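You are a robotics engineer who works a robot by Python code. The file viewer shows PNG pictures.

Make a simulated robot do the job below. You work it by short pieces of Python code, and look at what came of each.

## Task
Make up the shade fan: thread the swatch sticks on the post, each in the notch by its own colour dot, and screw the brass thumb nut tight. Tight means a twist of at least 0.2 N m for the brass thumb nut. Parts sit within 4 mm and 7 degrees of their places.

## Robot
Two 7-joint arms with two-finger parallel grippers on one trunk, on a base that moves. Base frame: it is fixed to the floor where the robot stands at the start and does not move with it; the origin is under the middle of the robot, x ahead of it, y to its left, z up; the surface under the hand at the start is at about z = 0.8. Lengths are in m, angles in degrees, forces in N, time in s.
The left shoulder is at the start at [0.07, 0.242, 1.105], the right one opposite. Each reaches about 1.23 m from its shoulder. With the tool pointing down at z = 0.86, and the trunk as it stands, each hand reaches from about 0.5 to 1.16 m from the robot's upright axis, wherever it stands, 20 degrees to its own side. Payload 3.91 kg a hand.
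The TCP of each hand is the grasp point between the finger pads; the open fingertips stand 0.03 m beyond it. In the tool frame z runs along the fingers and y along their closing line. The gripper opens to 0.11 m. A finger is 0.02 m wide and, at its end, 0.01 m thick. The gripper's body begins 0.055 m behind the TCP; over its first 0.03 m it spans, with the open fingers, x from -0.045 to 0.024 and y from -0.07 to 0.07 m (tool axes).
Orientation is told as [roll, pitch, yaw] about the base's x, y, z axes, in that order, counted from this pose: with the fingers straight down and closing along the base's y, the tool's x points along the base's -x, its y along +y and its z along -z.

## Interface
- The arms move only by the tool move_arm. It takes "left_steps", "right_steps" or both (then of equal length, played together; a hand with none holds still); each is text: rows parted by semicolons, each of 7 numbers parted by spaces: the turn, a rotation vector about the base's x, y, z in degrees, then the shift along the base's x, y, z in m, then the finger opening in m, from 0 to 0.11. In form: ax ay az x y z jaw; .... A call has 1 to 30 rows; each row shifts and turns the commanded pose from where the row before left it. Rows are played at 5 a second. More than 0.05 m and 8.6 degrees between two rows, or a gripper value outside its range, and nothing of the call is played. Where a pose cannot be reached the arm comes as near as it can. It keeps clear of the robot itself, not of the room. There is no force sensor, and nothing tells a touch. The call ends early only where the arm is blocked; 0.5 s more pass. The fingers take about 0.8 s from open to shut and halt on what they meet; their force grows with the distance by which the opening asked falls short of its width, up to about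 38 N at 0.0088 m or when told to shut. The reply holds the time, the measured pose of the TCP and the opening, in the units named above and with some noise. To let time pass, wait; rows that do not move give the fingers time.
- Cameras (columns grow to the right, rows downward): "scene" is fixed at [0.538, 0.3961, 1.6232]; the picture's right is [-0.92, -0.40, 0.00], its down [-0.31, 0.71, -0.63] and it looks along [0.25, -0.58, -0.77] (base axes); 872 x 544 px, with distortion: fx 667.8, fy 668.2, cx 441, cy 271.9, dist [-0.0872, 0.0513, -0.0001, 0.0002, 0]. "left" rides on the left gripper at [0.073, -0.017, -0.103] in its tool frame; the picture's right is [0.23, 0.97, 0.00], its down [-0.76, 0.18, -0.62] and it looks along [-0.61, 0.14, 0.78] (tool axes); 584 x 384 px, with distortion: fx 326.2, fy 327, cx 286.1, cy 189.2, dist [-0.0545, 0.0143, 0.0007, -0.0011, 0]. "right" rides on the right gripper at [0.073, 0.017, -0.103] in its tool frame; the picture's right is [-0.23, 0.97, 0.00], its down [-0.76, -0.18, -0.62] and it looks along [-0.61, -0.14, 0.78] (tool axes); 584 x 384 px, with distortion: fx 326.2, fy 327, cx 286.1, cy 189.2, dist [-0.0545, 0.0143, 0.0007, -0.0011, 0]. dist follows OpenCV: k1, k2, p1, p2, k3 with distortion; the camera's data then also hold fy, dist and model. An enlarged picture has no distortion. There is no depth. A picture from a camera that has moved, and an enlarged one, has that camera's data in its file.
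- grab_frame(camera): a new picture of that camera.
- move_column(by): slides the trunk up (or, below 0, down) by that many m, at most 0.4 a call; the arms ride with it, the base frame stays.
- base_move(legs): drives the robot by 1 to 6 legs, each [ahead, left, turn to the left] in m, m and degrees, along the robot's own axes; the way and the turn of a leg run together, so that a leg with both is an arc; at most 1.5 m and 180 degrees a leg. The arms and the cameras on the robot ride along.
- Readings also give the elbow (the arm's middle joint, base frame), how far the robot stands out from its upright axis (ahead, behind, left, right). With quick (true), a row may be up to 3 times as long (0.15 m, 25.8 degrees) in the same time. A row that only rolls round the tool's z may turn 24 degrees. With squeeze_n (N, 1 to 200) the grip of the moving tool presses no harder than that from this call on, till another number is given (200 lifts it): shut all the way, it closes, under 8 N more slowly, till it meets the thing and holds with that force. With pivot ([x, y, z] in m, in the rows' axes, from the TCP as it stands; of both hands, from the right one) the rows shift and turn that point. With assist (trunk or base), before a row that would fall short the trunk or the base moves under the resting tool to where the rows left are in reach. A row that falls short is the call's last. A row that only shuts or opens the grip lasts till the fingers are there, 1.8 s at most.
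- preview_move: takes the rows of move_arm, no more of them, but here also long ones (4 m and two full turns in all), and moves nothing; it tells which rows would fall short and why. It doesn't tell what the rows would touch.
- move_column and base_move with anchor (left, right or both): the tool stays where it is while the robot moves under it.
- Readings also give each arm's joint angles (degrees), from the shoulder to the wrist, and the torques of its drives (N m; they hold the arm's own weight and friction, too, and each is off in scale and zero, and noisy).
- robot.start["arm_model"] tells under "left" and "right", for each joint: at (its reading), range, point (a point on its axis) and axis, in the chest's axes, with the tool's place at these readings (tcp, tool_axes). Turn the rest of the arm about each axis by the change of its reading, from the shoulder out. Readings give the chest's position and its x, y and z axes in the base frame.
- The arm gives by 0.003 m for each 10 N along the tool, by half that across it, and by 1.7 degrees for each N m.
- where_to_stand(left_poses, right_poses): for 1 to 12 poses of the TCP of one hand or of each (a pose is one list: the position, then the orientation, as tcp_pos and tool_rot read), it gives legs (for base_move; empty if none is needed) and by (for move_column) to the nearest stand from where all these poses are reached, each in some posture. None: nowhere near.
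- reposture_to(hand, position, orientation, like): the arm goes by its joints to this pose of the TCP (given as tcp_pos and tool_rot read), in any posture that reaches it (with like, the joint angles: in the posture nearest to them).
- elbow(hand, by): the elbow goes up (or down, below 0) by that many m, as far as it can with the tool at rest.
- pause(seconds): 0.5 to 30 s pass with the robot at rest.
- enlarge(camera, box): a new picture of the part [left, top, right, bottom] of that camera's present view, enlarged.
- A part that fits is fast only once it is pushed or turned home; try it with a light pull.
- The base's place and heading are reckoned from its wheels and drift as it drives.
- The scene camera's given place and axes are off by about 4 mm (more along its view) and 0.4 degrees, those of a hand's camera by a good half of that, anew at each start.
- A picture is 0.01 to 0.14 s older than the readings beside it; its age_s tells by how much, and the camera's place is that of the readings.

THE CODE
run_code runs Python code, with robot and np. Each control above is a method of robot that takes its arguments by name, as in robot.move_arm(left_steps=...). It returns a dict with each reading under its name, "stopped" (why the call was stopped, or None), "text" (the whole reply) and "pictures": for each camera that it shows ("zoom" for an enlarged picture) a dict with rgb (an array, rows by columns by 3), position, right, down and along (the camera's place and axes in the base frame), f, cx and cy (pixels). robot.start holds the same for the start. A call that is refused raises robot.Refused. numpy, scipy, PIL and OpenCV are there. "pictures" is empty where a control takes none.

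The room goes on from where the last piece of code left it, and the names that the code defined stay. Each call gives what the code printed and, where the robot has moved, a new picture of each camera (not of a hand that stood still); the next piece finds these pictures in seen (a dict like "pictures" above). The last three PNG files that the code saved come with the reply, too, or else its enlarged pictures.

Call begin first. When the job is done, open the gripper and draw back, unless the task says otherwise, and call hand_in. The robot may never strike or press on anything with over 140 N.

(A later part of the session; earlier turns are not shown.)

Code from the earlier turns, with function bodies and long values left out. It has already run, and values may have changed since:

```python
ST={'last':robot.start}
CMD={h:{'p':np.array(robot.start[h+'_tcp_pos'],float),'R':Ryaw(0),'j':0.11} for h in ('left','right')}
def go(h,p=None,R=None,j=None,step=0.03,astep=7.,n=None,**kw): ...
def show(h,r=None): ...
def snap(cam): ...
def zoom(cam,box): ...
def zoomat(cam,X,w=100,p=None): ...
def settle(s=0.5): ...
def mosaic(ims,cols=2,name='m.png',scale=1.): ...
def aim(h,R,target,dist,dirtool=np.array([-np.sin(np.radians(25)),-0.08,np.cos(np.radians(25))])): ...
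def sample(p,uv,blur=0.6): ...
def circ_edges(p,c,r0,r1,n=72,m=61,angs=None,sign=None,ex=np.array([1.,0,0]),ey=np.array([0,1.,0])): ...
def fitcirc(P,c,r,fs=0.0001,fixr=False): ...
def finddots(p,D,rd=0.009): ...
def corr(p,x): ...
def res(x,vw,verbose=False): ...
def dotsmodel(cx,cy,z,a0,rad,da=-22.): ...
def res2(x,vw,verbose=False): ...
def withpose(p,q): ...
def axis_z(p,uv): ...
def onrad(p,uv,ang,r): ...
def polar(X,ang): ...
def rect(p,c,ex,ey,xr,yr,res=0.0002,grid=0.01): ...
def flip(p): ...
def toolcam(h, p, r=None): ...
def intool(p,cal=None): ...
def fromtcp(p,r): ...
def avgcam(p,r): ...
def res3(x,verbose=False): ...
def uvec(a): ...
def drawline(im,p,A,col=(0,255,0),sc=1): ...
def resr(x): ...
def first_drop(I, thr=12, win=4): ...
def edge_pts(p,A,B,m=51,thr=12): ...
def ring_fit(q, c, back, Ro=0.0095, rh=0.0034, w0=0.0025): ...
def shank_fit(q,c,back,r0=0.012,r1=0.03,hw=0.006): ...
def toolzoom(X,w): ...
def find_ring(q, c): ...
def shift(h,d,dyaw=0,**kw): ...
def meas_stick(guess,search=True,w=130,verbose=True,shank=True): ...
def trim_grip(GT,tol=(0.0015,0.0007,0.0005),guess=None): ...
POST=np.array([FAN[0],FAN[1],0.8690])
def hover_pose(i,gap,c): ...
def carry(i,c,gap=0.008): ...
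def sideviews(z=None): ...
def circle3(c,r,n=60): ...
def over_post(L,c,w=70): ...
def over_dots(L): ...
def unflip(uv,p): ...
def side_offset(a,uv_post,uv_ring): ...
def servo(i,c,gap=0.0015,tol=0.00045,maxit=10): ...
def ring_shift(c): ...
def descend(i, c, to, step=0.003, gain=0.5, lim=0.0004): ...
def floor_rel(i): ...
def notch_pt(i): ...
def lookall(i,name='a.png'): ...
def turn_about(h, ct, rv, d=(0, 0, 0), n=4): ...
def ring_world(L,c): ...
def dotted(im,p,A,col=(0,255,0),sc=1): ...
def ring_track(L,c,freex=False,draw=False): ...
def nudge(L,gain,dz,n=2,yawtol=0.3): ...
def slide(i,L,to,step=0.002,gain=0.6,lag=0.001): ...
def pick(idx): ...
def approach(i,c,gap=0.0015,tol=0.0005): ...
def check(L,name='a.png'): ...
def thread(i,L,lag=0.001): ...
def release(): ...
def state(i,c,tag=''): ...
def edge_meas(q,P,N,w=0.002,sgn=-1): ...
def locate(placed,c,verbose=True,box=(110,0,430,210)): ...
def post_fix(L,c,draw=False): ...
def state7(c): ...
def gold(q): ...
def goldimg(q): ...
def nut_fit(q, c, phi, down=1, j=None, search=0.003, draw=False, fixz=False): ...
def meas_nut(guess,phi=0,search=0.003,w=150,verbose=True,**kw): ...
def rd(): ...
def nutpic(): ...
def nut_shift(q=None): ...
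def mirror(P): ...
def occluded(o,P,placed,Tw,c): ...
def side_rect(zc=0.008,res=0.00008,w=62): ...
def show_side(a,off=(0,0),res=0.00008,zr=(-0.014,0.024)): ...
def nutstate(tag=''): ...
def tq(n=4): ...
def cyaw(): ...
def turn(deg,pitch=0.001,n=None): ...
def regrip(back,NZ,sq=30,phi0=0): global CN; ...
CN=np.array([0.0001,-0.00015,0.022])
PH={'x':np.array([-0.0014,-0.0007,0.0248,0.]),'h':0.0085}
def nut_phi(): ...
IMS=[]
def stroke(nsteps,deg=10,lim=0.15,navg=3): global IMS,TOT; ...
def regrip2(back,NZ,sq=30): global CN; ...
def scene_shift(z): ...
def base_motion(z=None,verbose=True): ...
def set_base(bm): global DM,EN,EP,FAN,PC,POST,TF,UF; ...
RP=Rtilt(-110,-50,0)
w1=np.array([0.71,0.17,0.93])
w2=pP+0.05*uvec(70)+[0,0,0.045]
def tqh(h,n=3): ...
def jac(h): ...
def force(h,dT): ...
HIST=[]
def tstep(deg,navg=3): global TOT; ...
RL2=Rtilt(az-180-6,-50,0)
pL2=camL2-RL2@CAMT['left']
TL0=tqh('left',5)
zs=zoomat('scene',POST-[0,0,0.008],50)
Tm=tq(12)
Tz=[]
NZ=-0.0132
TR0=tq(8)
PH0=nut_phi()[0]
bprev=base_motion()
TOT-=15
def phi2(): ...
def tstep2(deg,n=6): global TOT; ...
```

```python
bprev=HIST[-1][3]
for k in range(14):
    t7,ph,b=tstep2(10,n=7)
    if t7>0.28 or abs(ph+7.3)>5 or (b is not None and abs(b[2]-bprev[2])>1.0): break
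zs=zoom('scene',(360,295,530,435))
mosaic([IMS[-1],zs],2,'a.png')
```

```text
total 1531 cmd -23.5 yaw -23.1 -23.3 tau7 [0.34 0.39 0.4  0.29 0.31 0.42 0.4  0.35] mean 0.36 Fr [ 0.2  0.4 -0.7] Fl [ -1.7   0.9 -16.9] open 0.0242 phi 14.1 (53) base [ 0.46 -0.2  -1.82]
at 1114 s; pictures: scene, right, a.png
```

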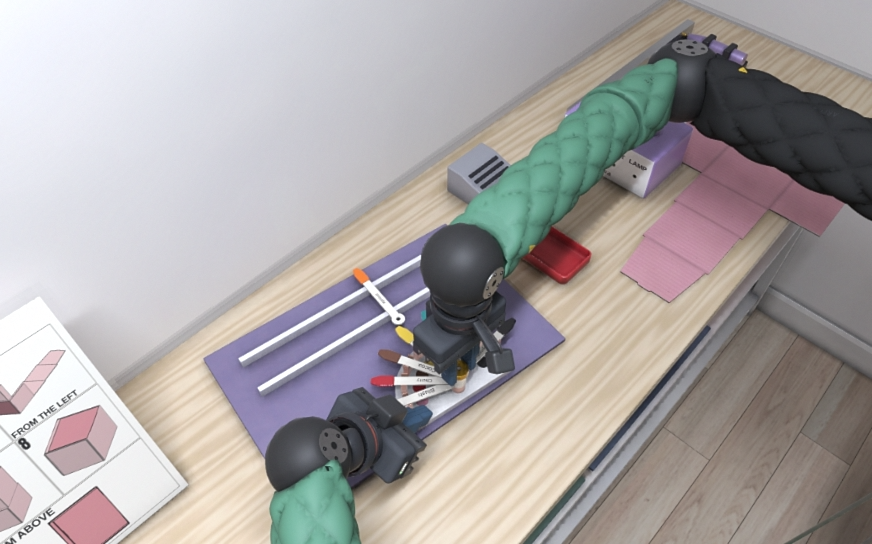

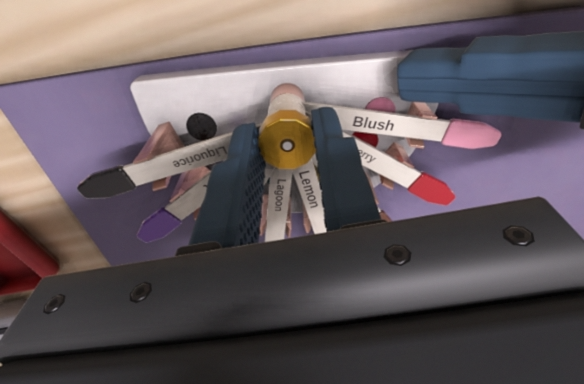

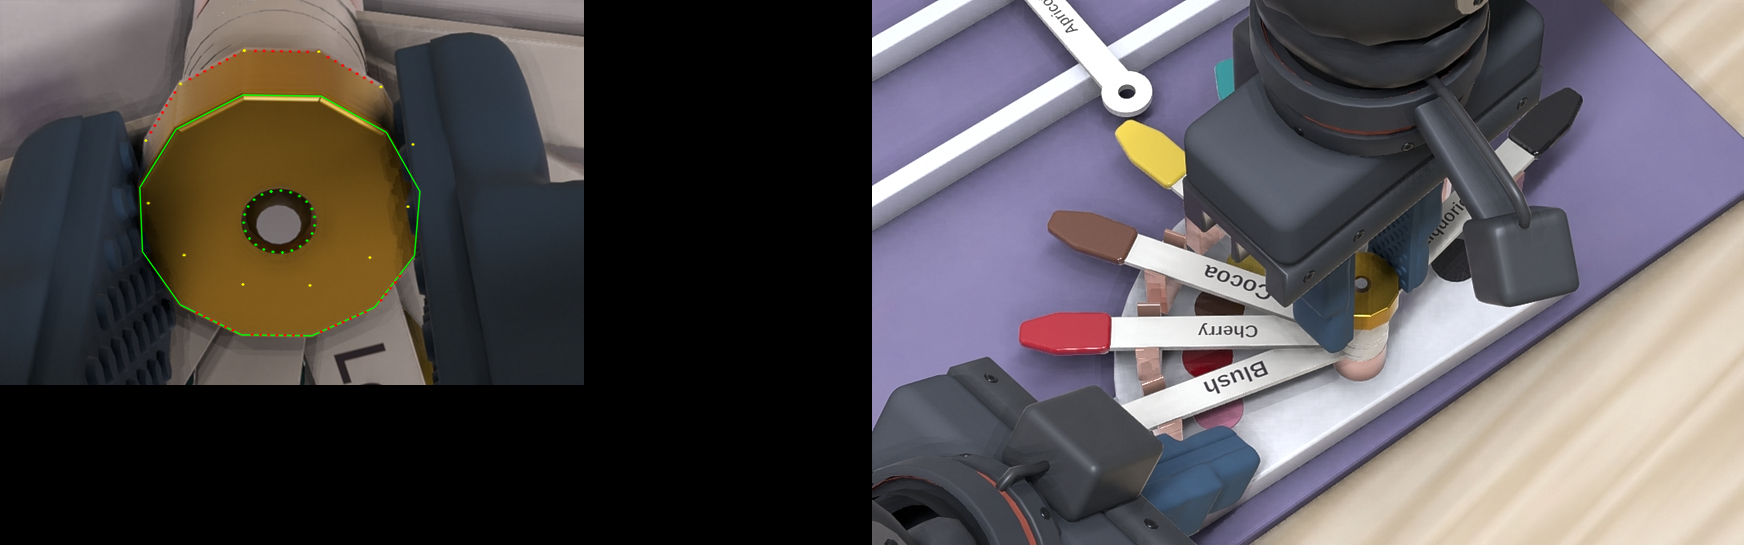

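```python
print('held',(tq(8)-TR0)[6],phi2()[:2])
t7,ph,b=tstep2(3,n=10)
mosaic([IMS[-2],IMS[-1]],2,'a.png')
```

```text
held 0.32599999999999996 (np.float64(14.05374060739991), 51)
total 1534 cmd -26.5 yaw -26.4 -26.5 tau7 [0.09 0.36 0.35 0.38 0.26 0.32 0.31 0.3  0.36 0.21 0.29] mean 0.29 Fr [-0.2 -2.  -0.7] Fl [ -1.7   1.4 -17. ] open 0.0241 phi 11.2 (51) base [ 0.44 -0.37 -1.94]
at 1123 s; pictures: scene, right, a.png
```

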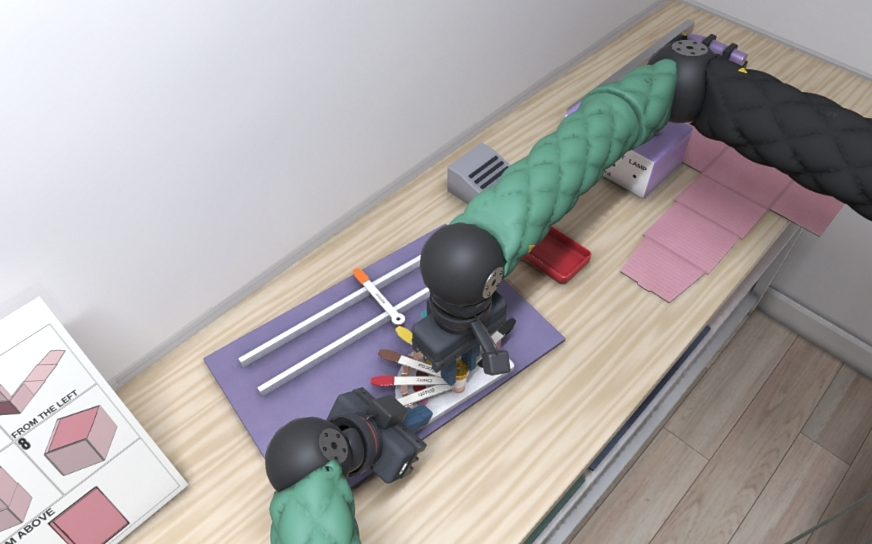

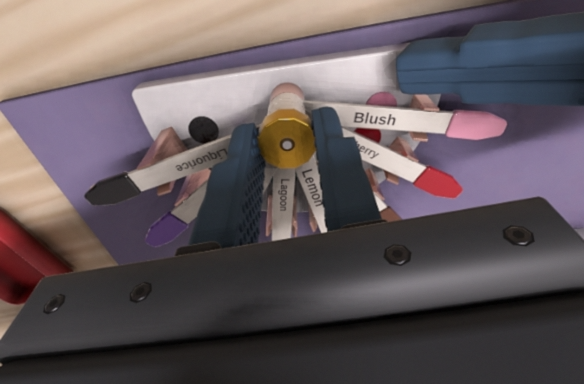

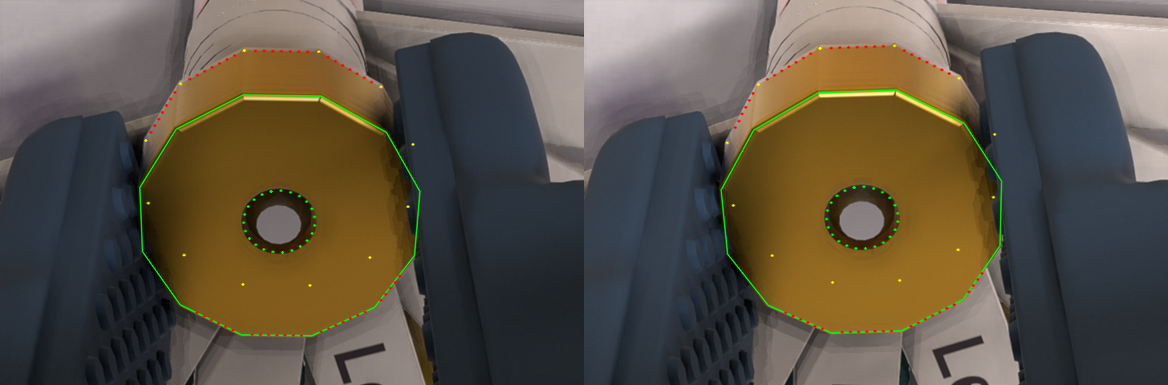

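```python
go('right',j=0.036);settle(0.5)
turn_about('right',CN,[0,0,16],n=3);turn_about('right',CN,[0,0,-4],n=1);settle(0.5)
print(phi2()[:2]);Z_=tq(14);print('zero',Z_[6],TR0[6]);TR0[6]=(Z_[6]+TR0[6])/2
go('right',j=0.0,squeeze_n=200);settle(0.7);print(ST['last']['right_opening'],phi2()[:2])
for k in range(4):
    t7,ph,b=tstep2(2,n=8)
    if t7>0.42 or ST['last']['right_opening']>0.0238: break
mosaic([IMS[-2],IMS[-1]],2,'a.png')
```

```text
(np.float64(-7.520841340175839), 65)
zero -0.8257142857142856 -0.821
0.0233 (np.float64(-7.119517342937898), 47)
total 1536 cmd -16.5 yaw -16.1 -16.4 tau7 [0.29 0.42 0.33 0.29 0.35 0.28 0.26 0.43 0.28] mean 0.33 Fr [ 2.9 -0.7  2.3] Fl [ -0.7   1.  -17.7] open 0.0233 phi -8.4 (49) base [ 0.53 -0.46 -2.01]
total 1538 cmd -18.5 yaw -17.7 -18.0 tau7 [0.28 0.56 0.57 0.57 0.44 0.43 0.33 0.48 0.57] mean 0.47 Fr [ 0.5 -2.6 -1. ] Fl [ -1.3   1.2 -18.3] open 0.0231 phi -10.1 (47) base [ 0.58 -0.73 -1.99]
at 1144 s; pictures: scene, right, a.png
```

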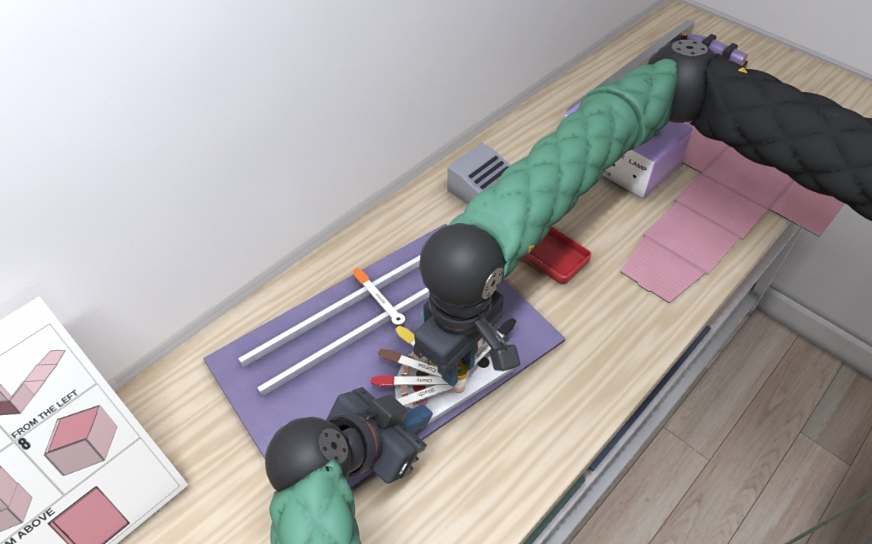

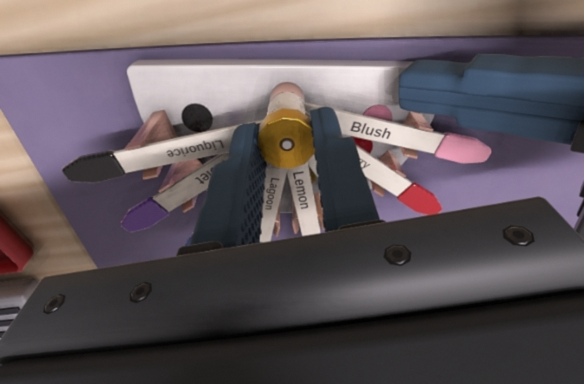

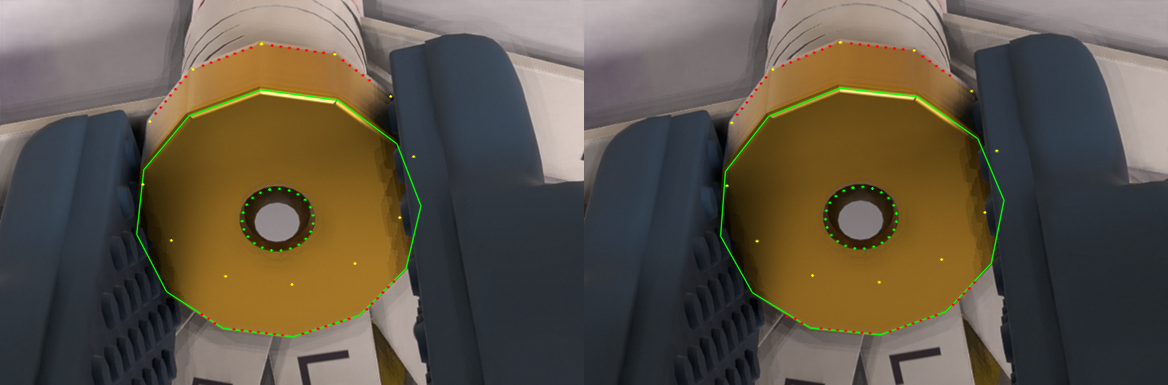

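```python
import inspect
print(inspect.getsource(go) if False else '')
go('right',j=0.046); settle()
show('right')
shift('right',[0,0,0.02],step=0.005)
show('right')
shift('right',[0,0,0.06],step=0.015)
show('right')
```

```text
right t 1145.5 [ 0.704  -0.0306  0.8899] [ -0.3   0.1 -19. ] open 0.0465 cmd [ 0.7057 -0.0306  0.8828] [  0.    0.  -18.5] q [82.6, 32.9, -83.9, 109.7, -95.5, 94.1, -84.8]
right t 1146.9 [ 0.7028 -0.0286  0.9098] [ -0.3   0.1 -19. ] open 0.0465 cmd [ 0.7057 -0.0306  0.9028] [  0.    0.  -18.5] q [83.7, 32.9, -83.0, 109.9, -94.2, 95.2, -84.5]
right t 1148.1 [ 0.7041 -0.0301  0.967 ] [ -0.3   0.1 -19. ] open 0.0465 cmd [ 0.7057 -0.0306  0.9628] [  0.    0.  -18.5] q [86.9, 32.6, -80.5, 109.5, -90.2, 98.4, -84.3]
at 1148 s; pictures: scene, right
```

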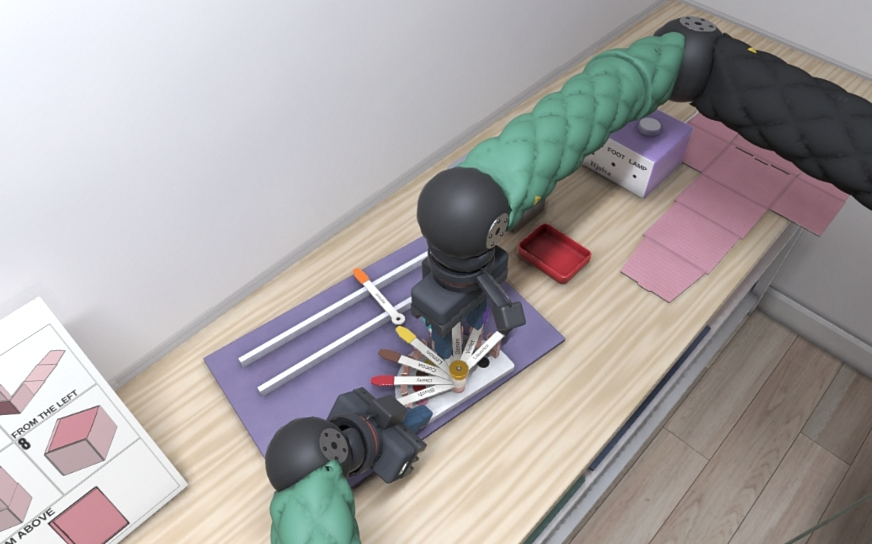

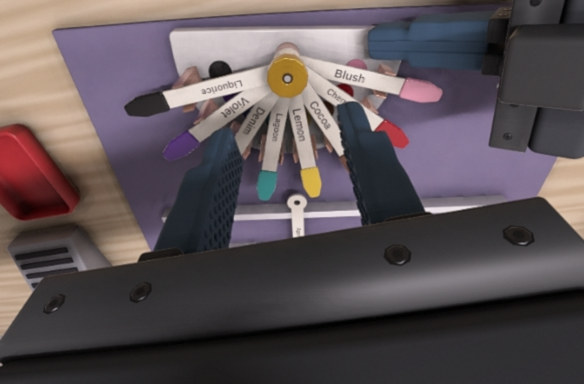

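```python
print(w1,w2,pL2)
shift('left',[0,0,0.012],step=0.004); show('left')
go('left',w2,RP,step=0.012); show('left')
go('left',[0.70,0.17,0.925],RP,j=0.11,step=0.02); show('left')
```

```text
[0.71 0.17 0.93] [0.7472 0.0972 0.8914] [0.6645 0.1291 0.8767]
left t 1149.3 [0.7334 0.0502 0.8523] [   0.2  -50.2 -109.9] open 0.0001 cmd [0.7318 0.0492 0.8529] [   0.  -50. -110.] q [64.5, 41.7, -69.7, 101.5, 114.0, -67.7, -61.0]
left t 1150.9 [0.7484 0.0961 0.8913] [   0.2  -50.2 -110. ] open 0.0001 cmd [0.7472 0.0972 0.8914] [   0.  -50. -110.] q [65.8, 44.5, -66.7, 100.6, 117.1, -72.1, -62.5]
left t 1152.4 [0.7019 0.1715 0.9232] [   0.1  -50.2 -109.9] open 0.1099 cmd [0.7   0.17  0.925] [   0.  -50. -110.] q [64.1, 53.3, -62.9, 107.3, 120.6, -74.6, -63.0]
at 1152 s; pictures: scene, left
```

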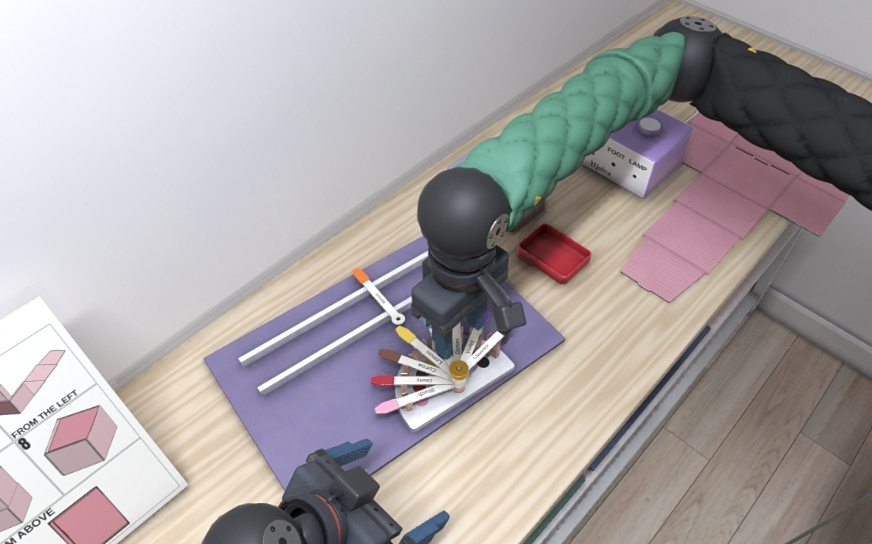

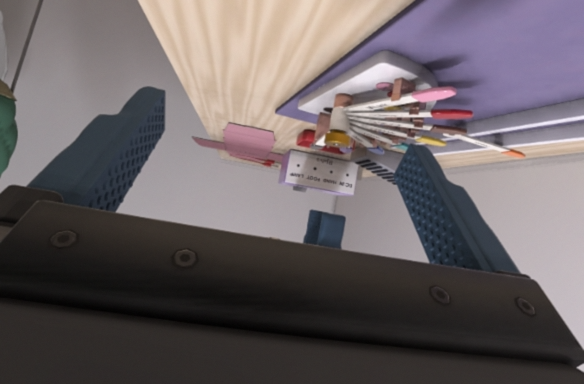

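```python
go('right',j=0.11); settle()
a=zoomat('left',POST-[0,0,0.025],150)
flip()
b=zoom('right',(110,20,460,220))
```

```text
Traceback (most recent call last):
  File "code101", line 3, in <module>
    flip()
    ~~~~^^
TypeError: flip() missing 1 required positional argument: 'p'
at 1154 s; pictures: scene, right, 3407_zoom.png
```

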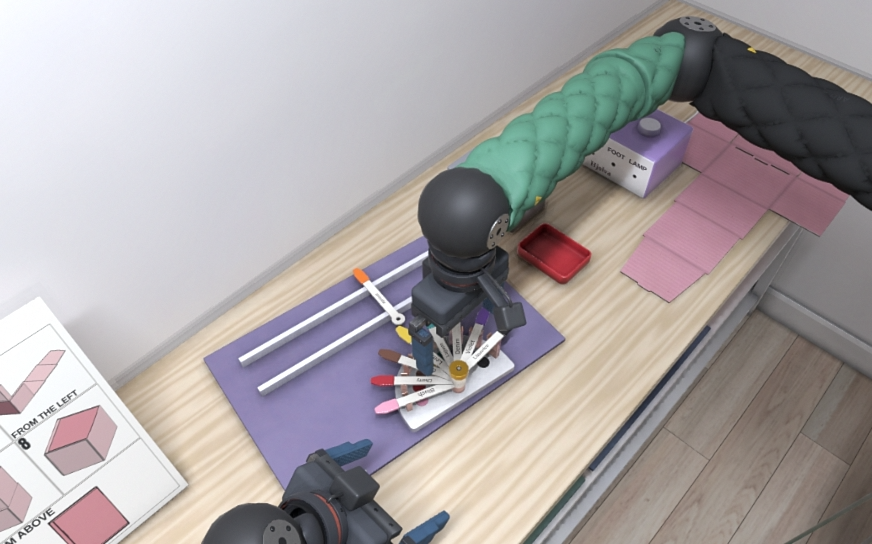

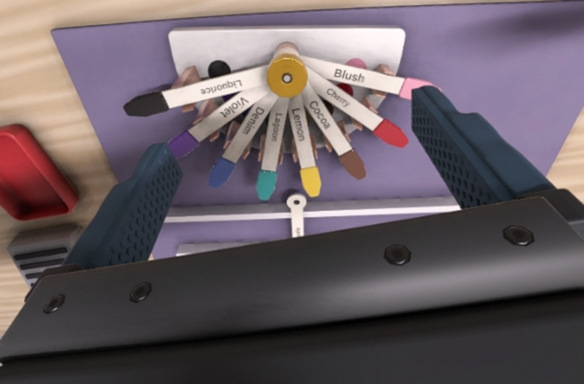

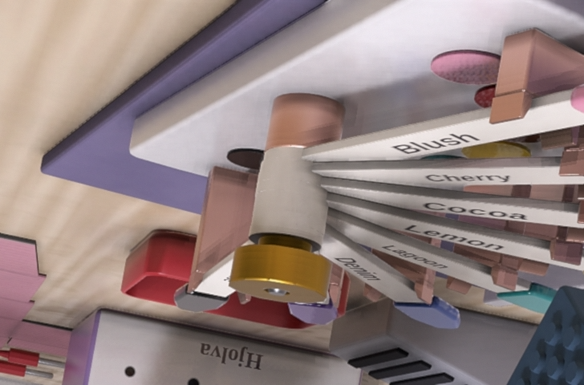

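```python
b=zoom('right',(110,20,460,220))
print(type(b), CMD['left'], RL2)
go('left',pL2+np.array([0,0,0.03]),RL2,step=0.02); go('left',pL2,RL2,step=0.01); settle(); show('left')
a=zoomat('left',POST-np.array([0,0,0.02]),110)
```

```text
<class 'dict'> {'p': array([0.7  , 0.17 , 0.925]), 'R': array([[ 0.2198,  0.9397, -0.262 ],
       [ 0.604 , -0.342 , -0.7198],
       [-0.766 ,  0.    , -0.6428]]), 'j': 0.11} [[-0.1006  0.9877  0.1198]
 [ 0.6349  0.1564 -0.7566]
 [-0.766   0.     -0.6428]]
left t 1156.9 [0.6657 0.1297 0.8747] [ -0.3 -50.  -80.6] open 0.1099 cmd [0.6645 0.1291 0.8767] [  0. -50. -81.] q [60.2, 58.0, -66.5, 121.6, 96.9, -49.8, -28.3]
at 1157 s; pictures: scene, left, 3409_zoom.png, 3414_zoom.png
```

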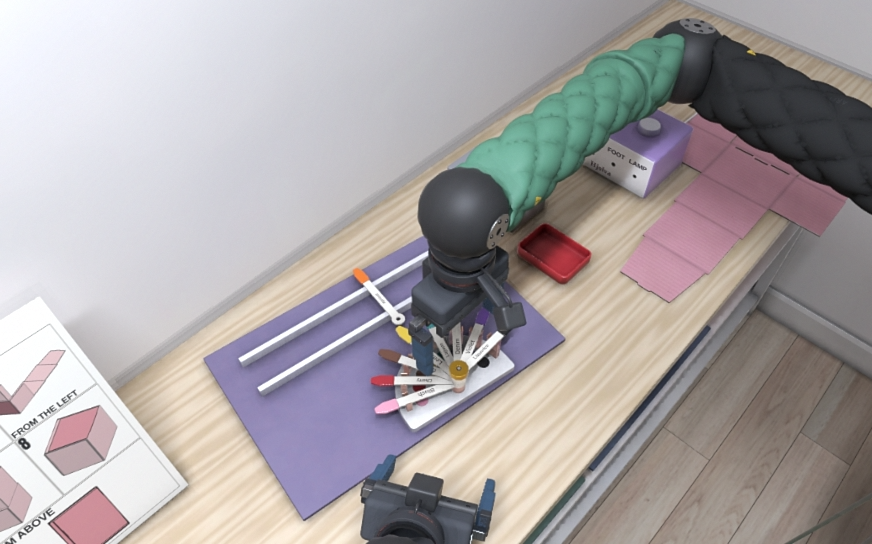

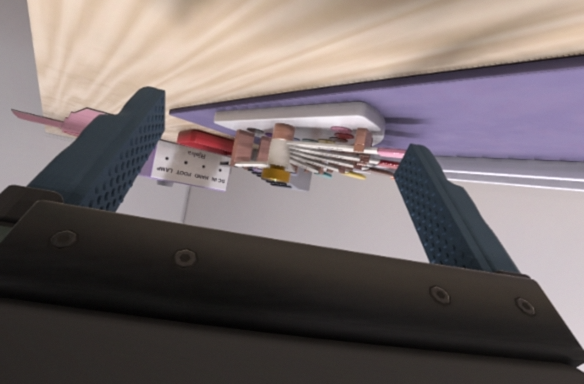

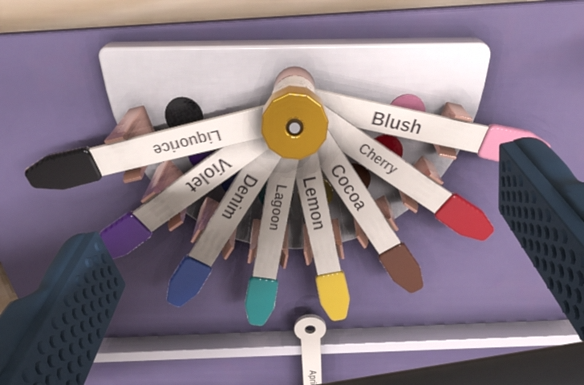

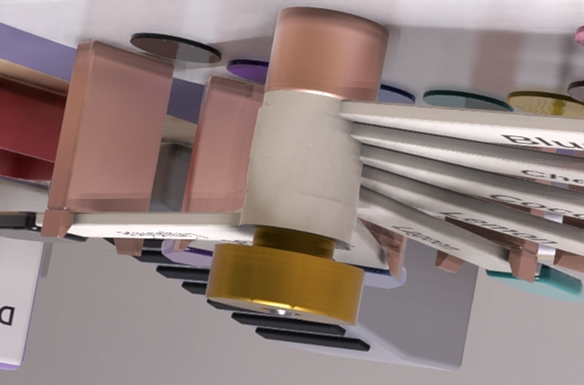

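```python
go('left',pL2+np.array([0,0.01,0.05]),RL2,step=0.015)
go('left',[0.66,0.24,1.03],RL2,step=0.025); show('left')
shift('right',[0,0,0.07],step=0.02)
go('right',[0.70,-0.30,1.06],CMD['right']['R'],step=0.03); settle(); show('right')
robot.pause(seconds=2)
z=zoom('scene',(360,295,530,435))
try:
    print(base_motion())
except Exception as e: print('bm',e)
```

```text
left t 1159.8 [0.6613 0.239  1.0289] [ -0.3 -50.1 -80.7] open 0.1099 cmd [0.66 0.24 1.03] [  0. -50. -81.] q [67.3, 67.8, -57.1, 121.0, 114.7, -61.1, -34.1]
right t 1164.2 [ 0.697  -0.3012  1.0665] [ -0.1  -0.2 -19. ] open 0.1096 cmd [ 0.7  -0.3   1.06] [  0.    0.  -18.5] q [95.0, 58.0, -78.1, 112.7, -81.7, 103.5, -105.1]
base moved (mm, deg) [ 0.65 -0.31 -2.26] n 6 res 0.66
[ 0.0006 -0.0003 -2.2619]
at 1166 s; pictures: scene, right, left, 3422_zoom.png, 3423_zoom.png
```

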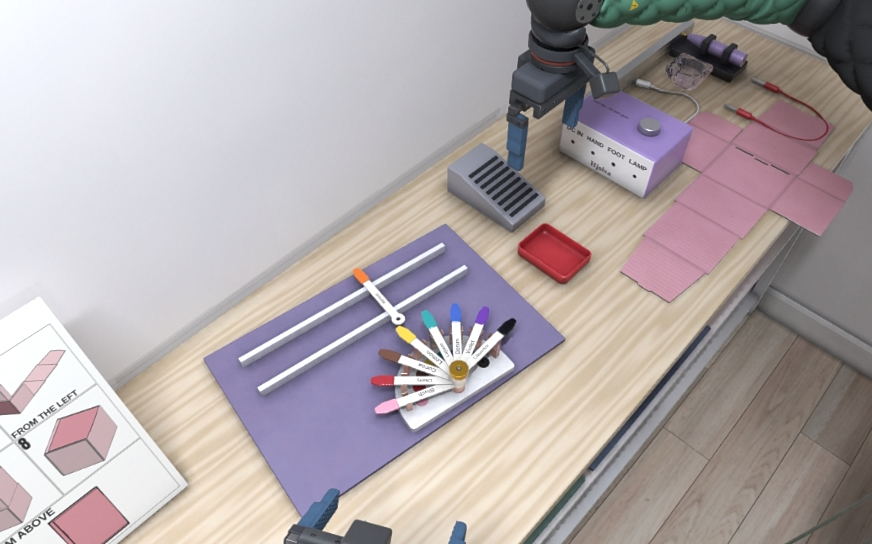

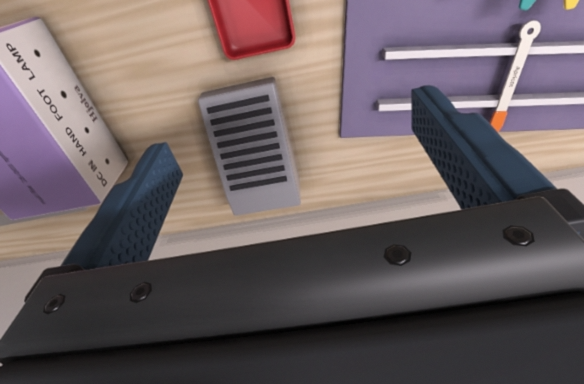

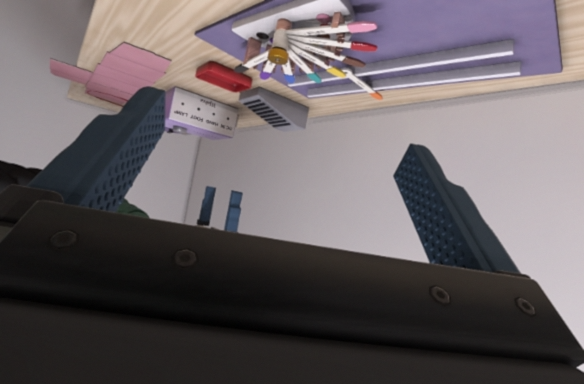

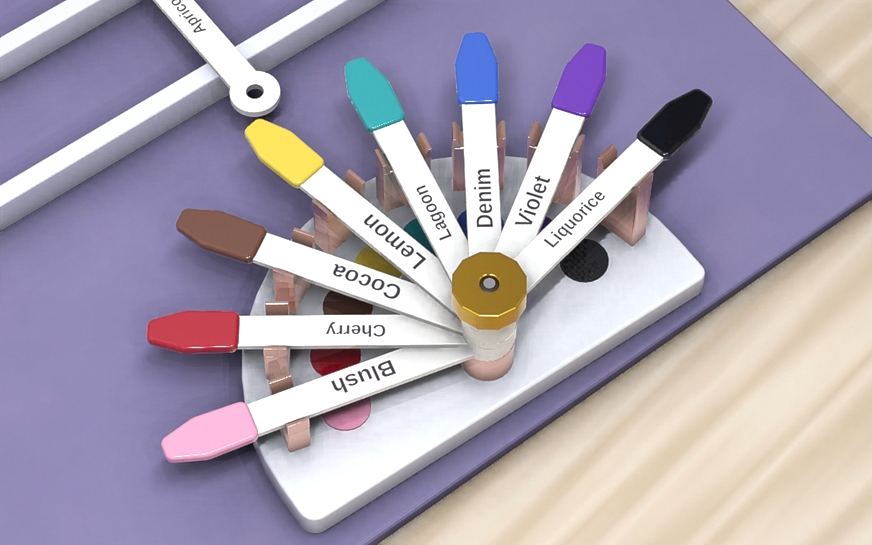

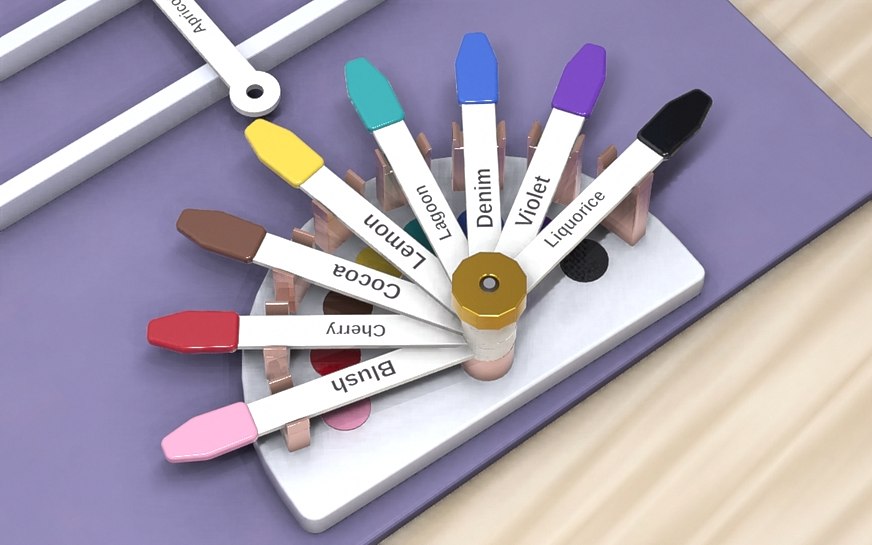

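Request:
hand_in()

```text
Handed in.
```

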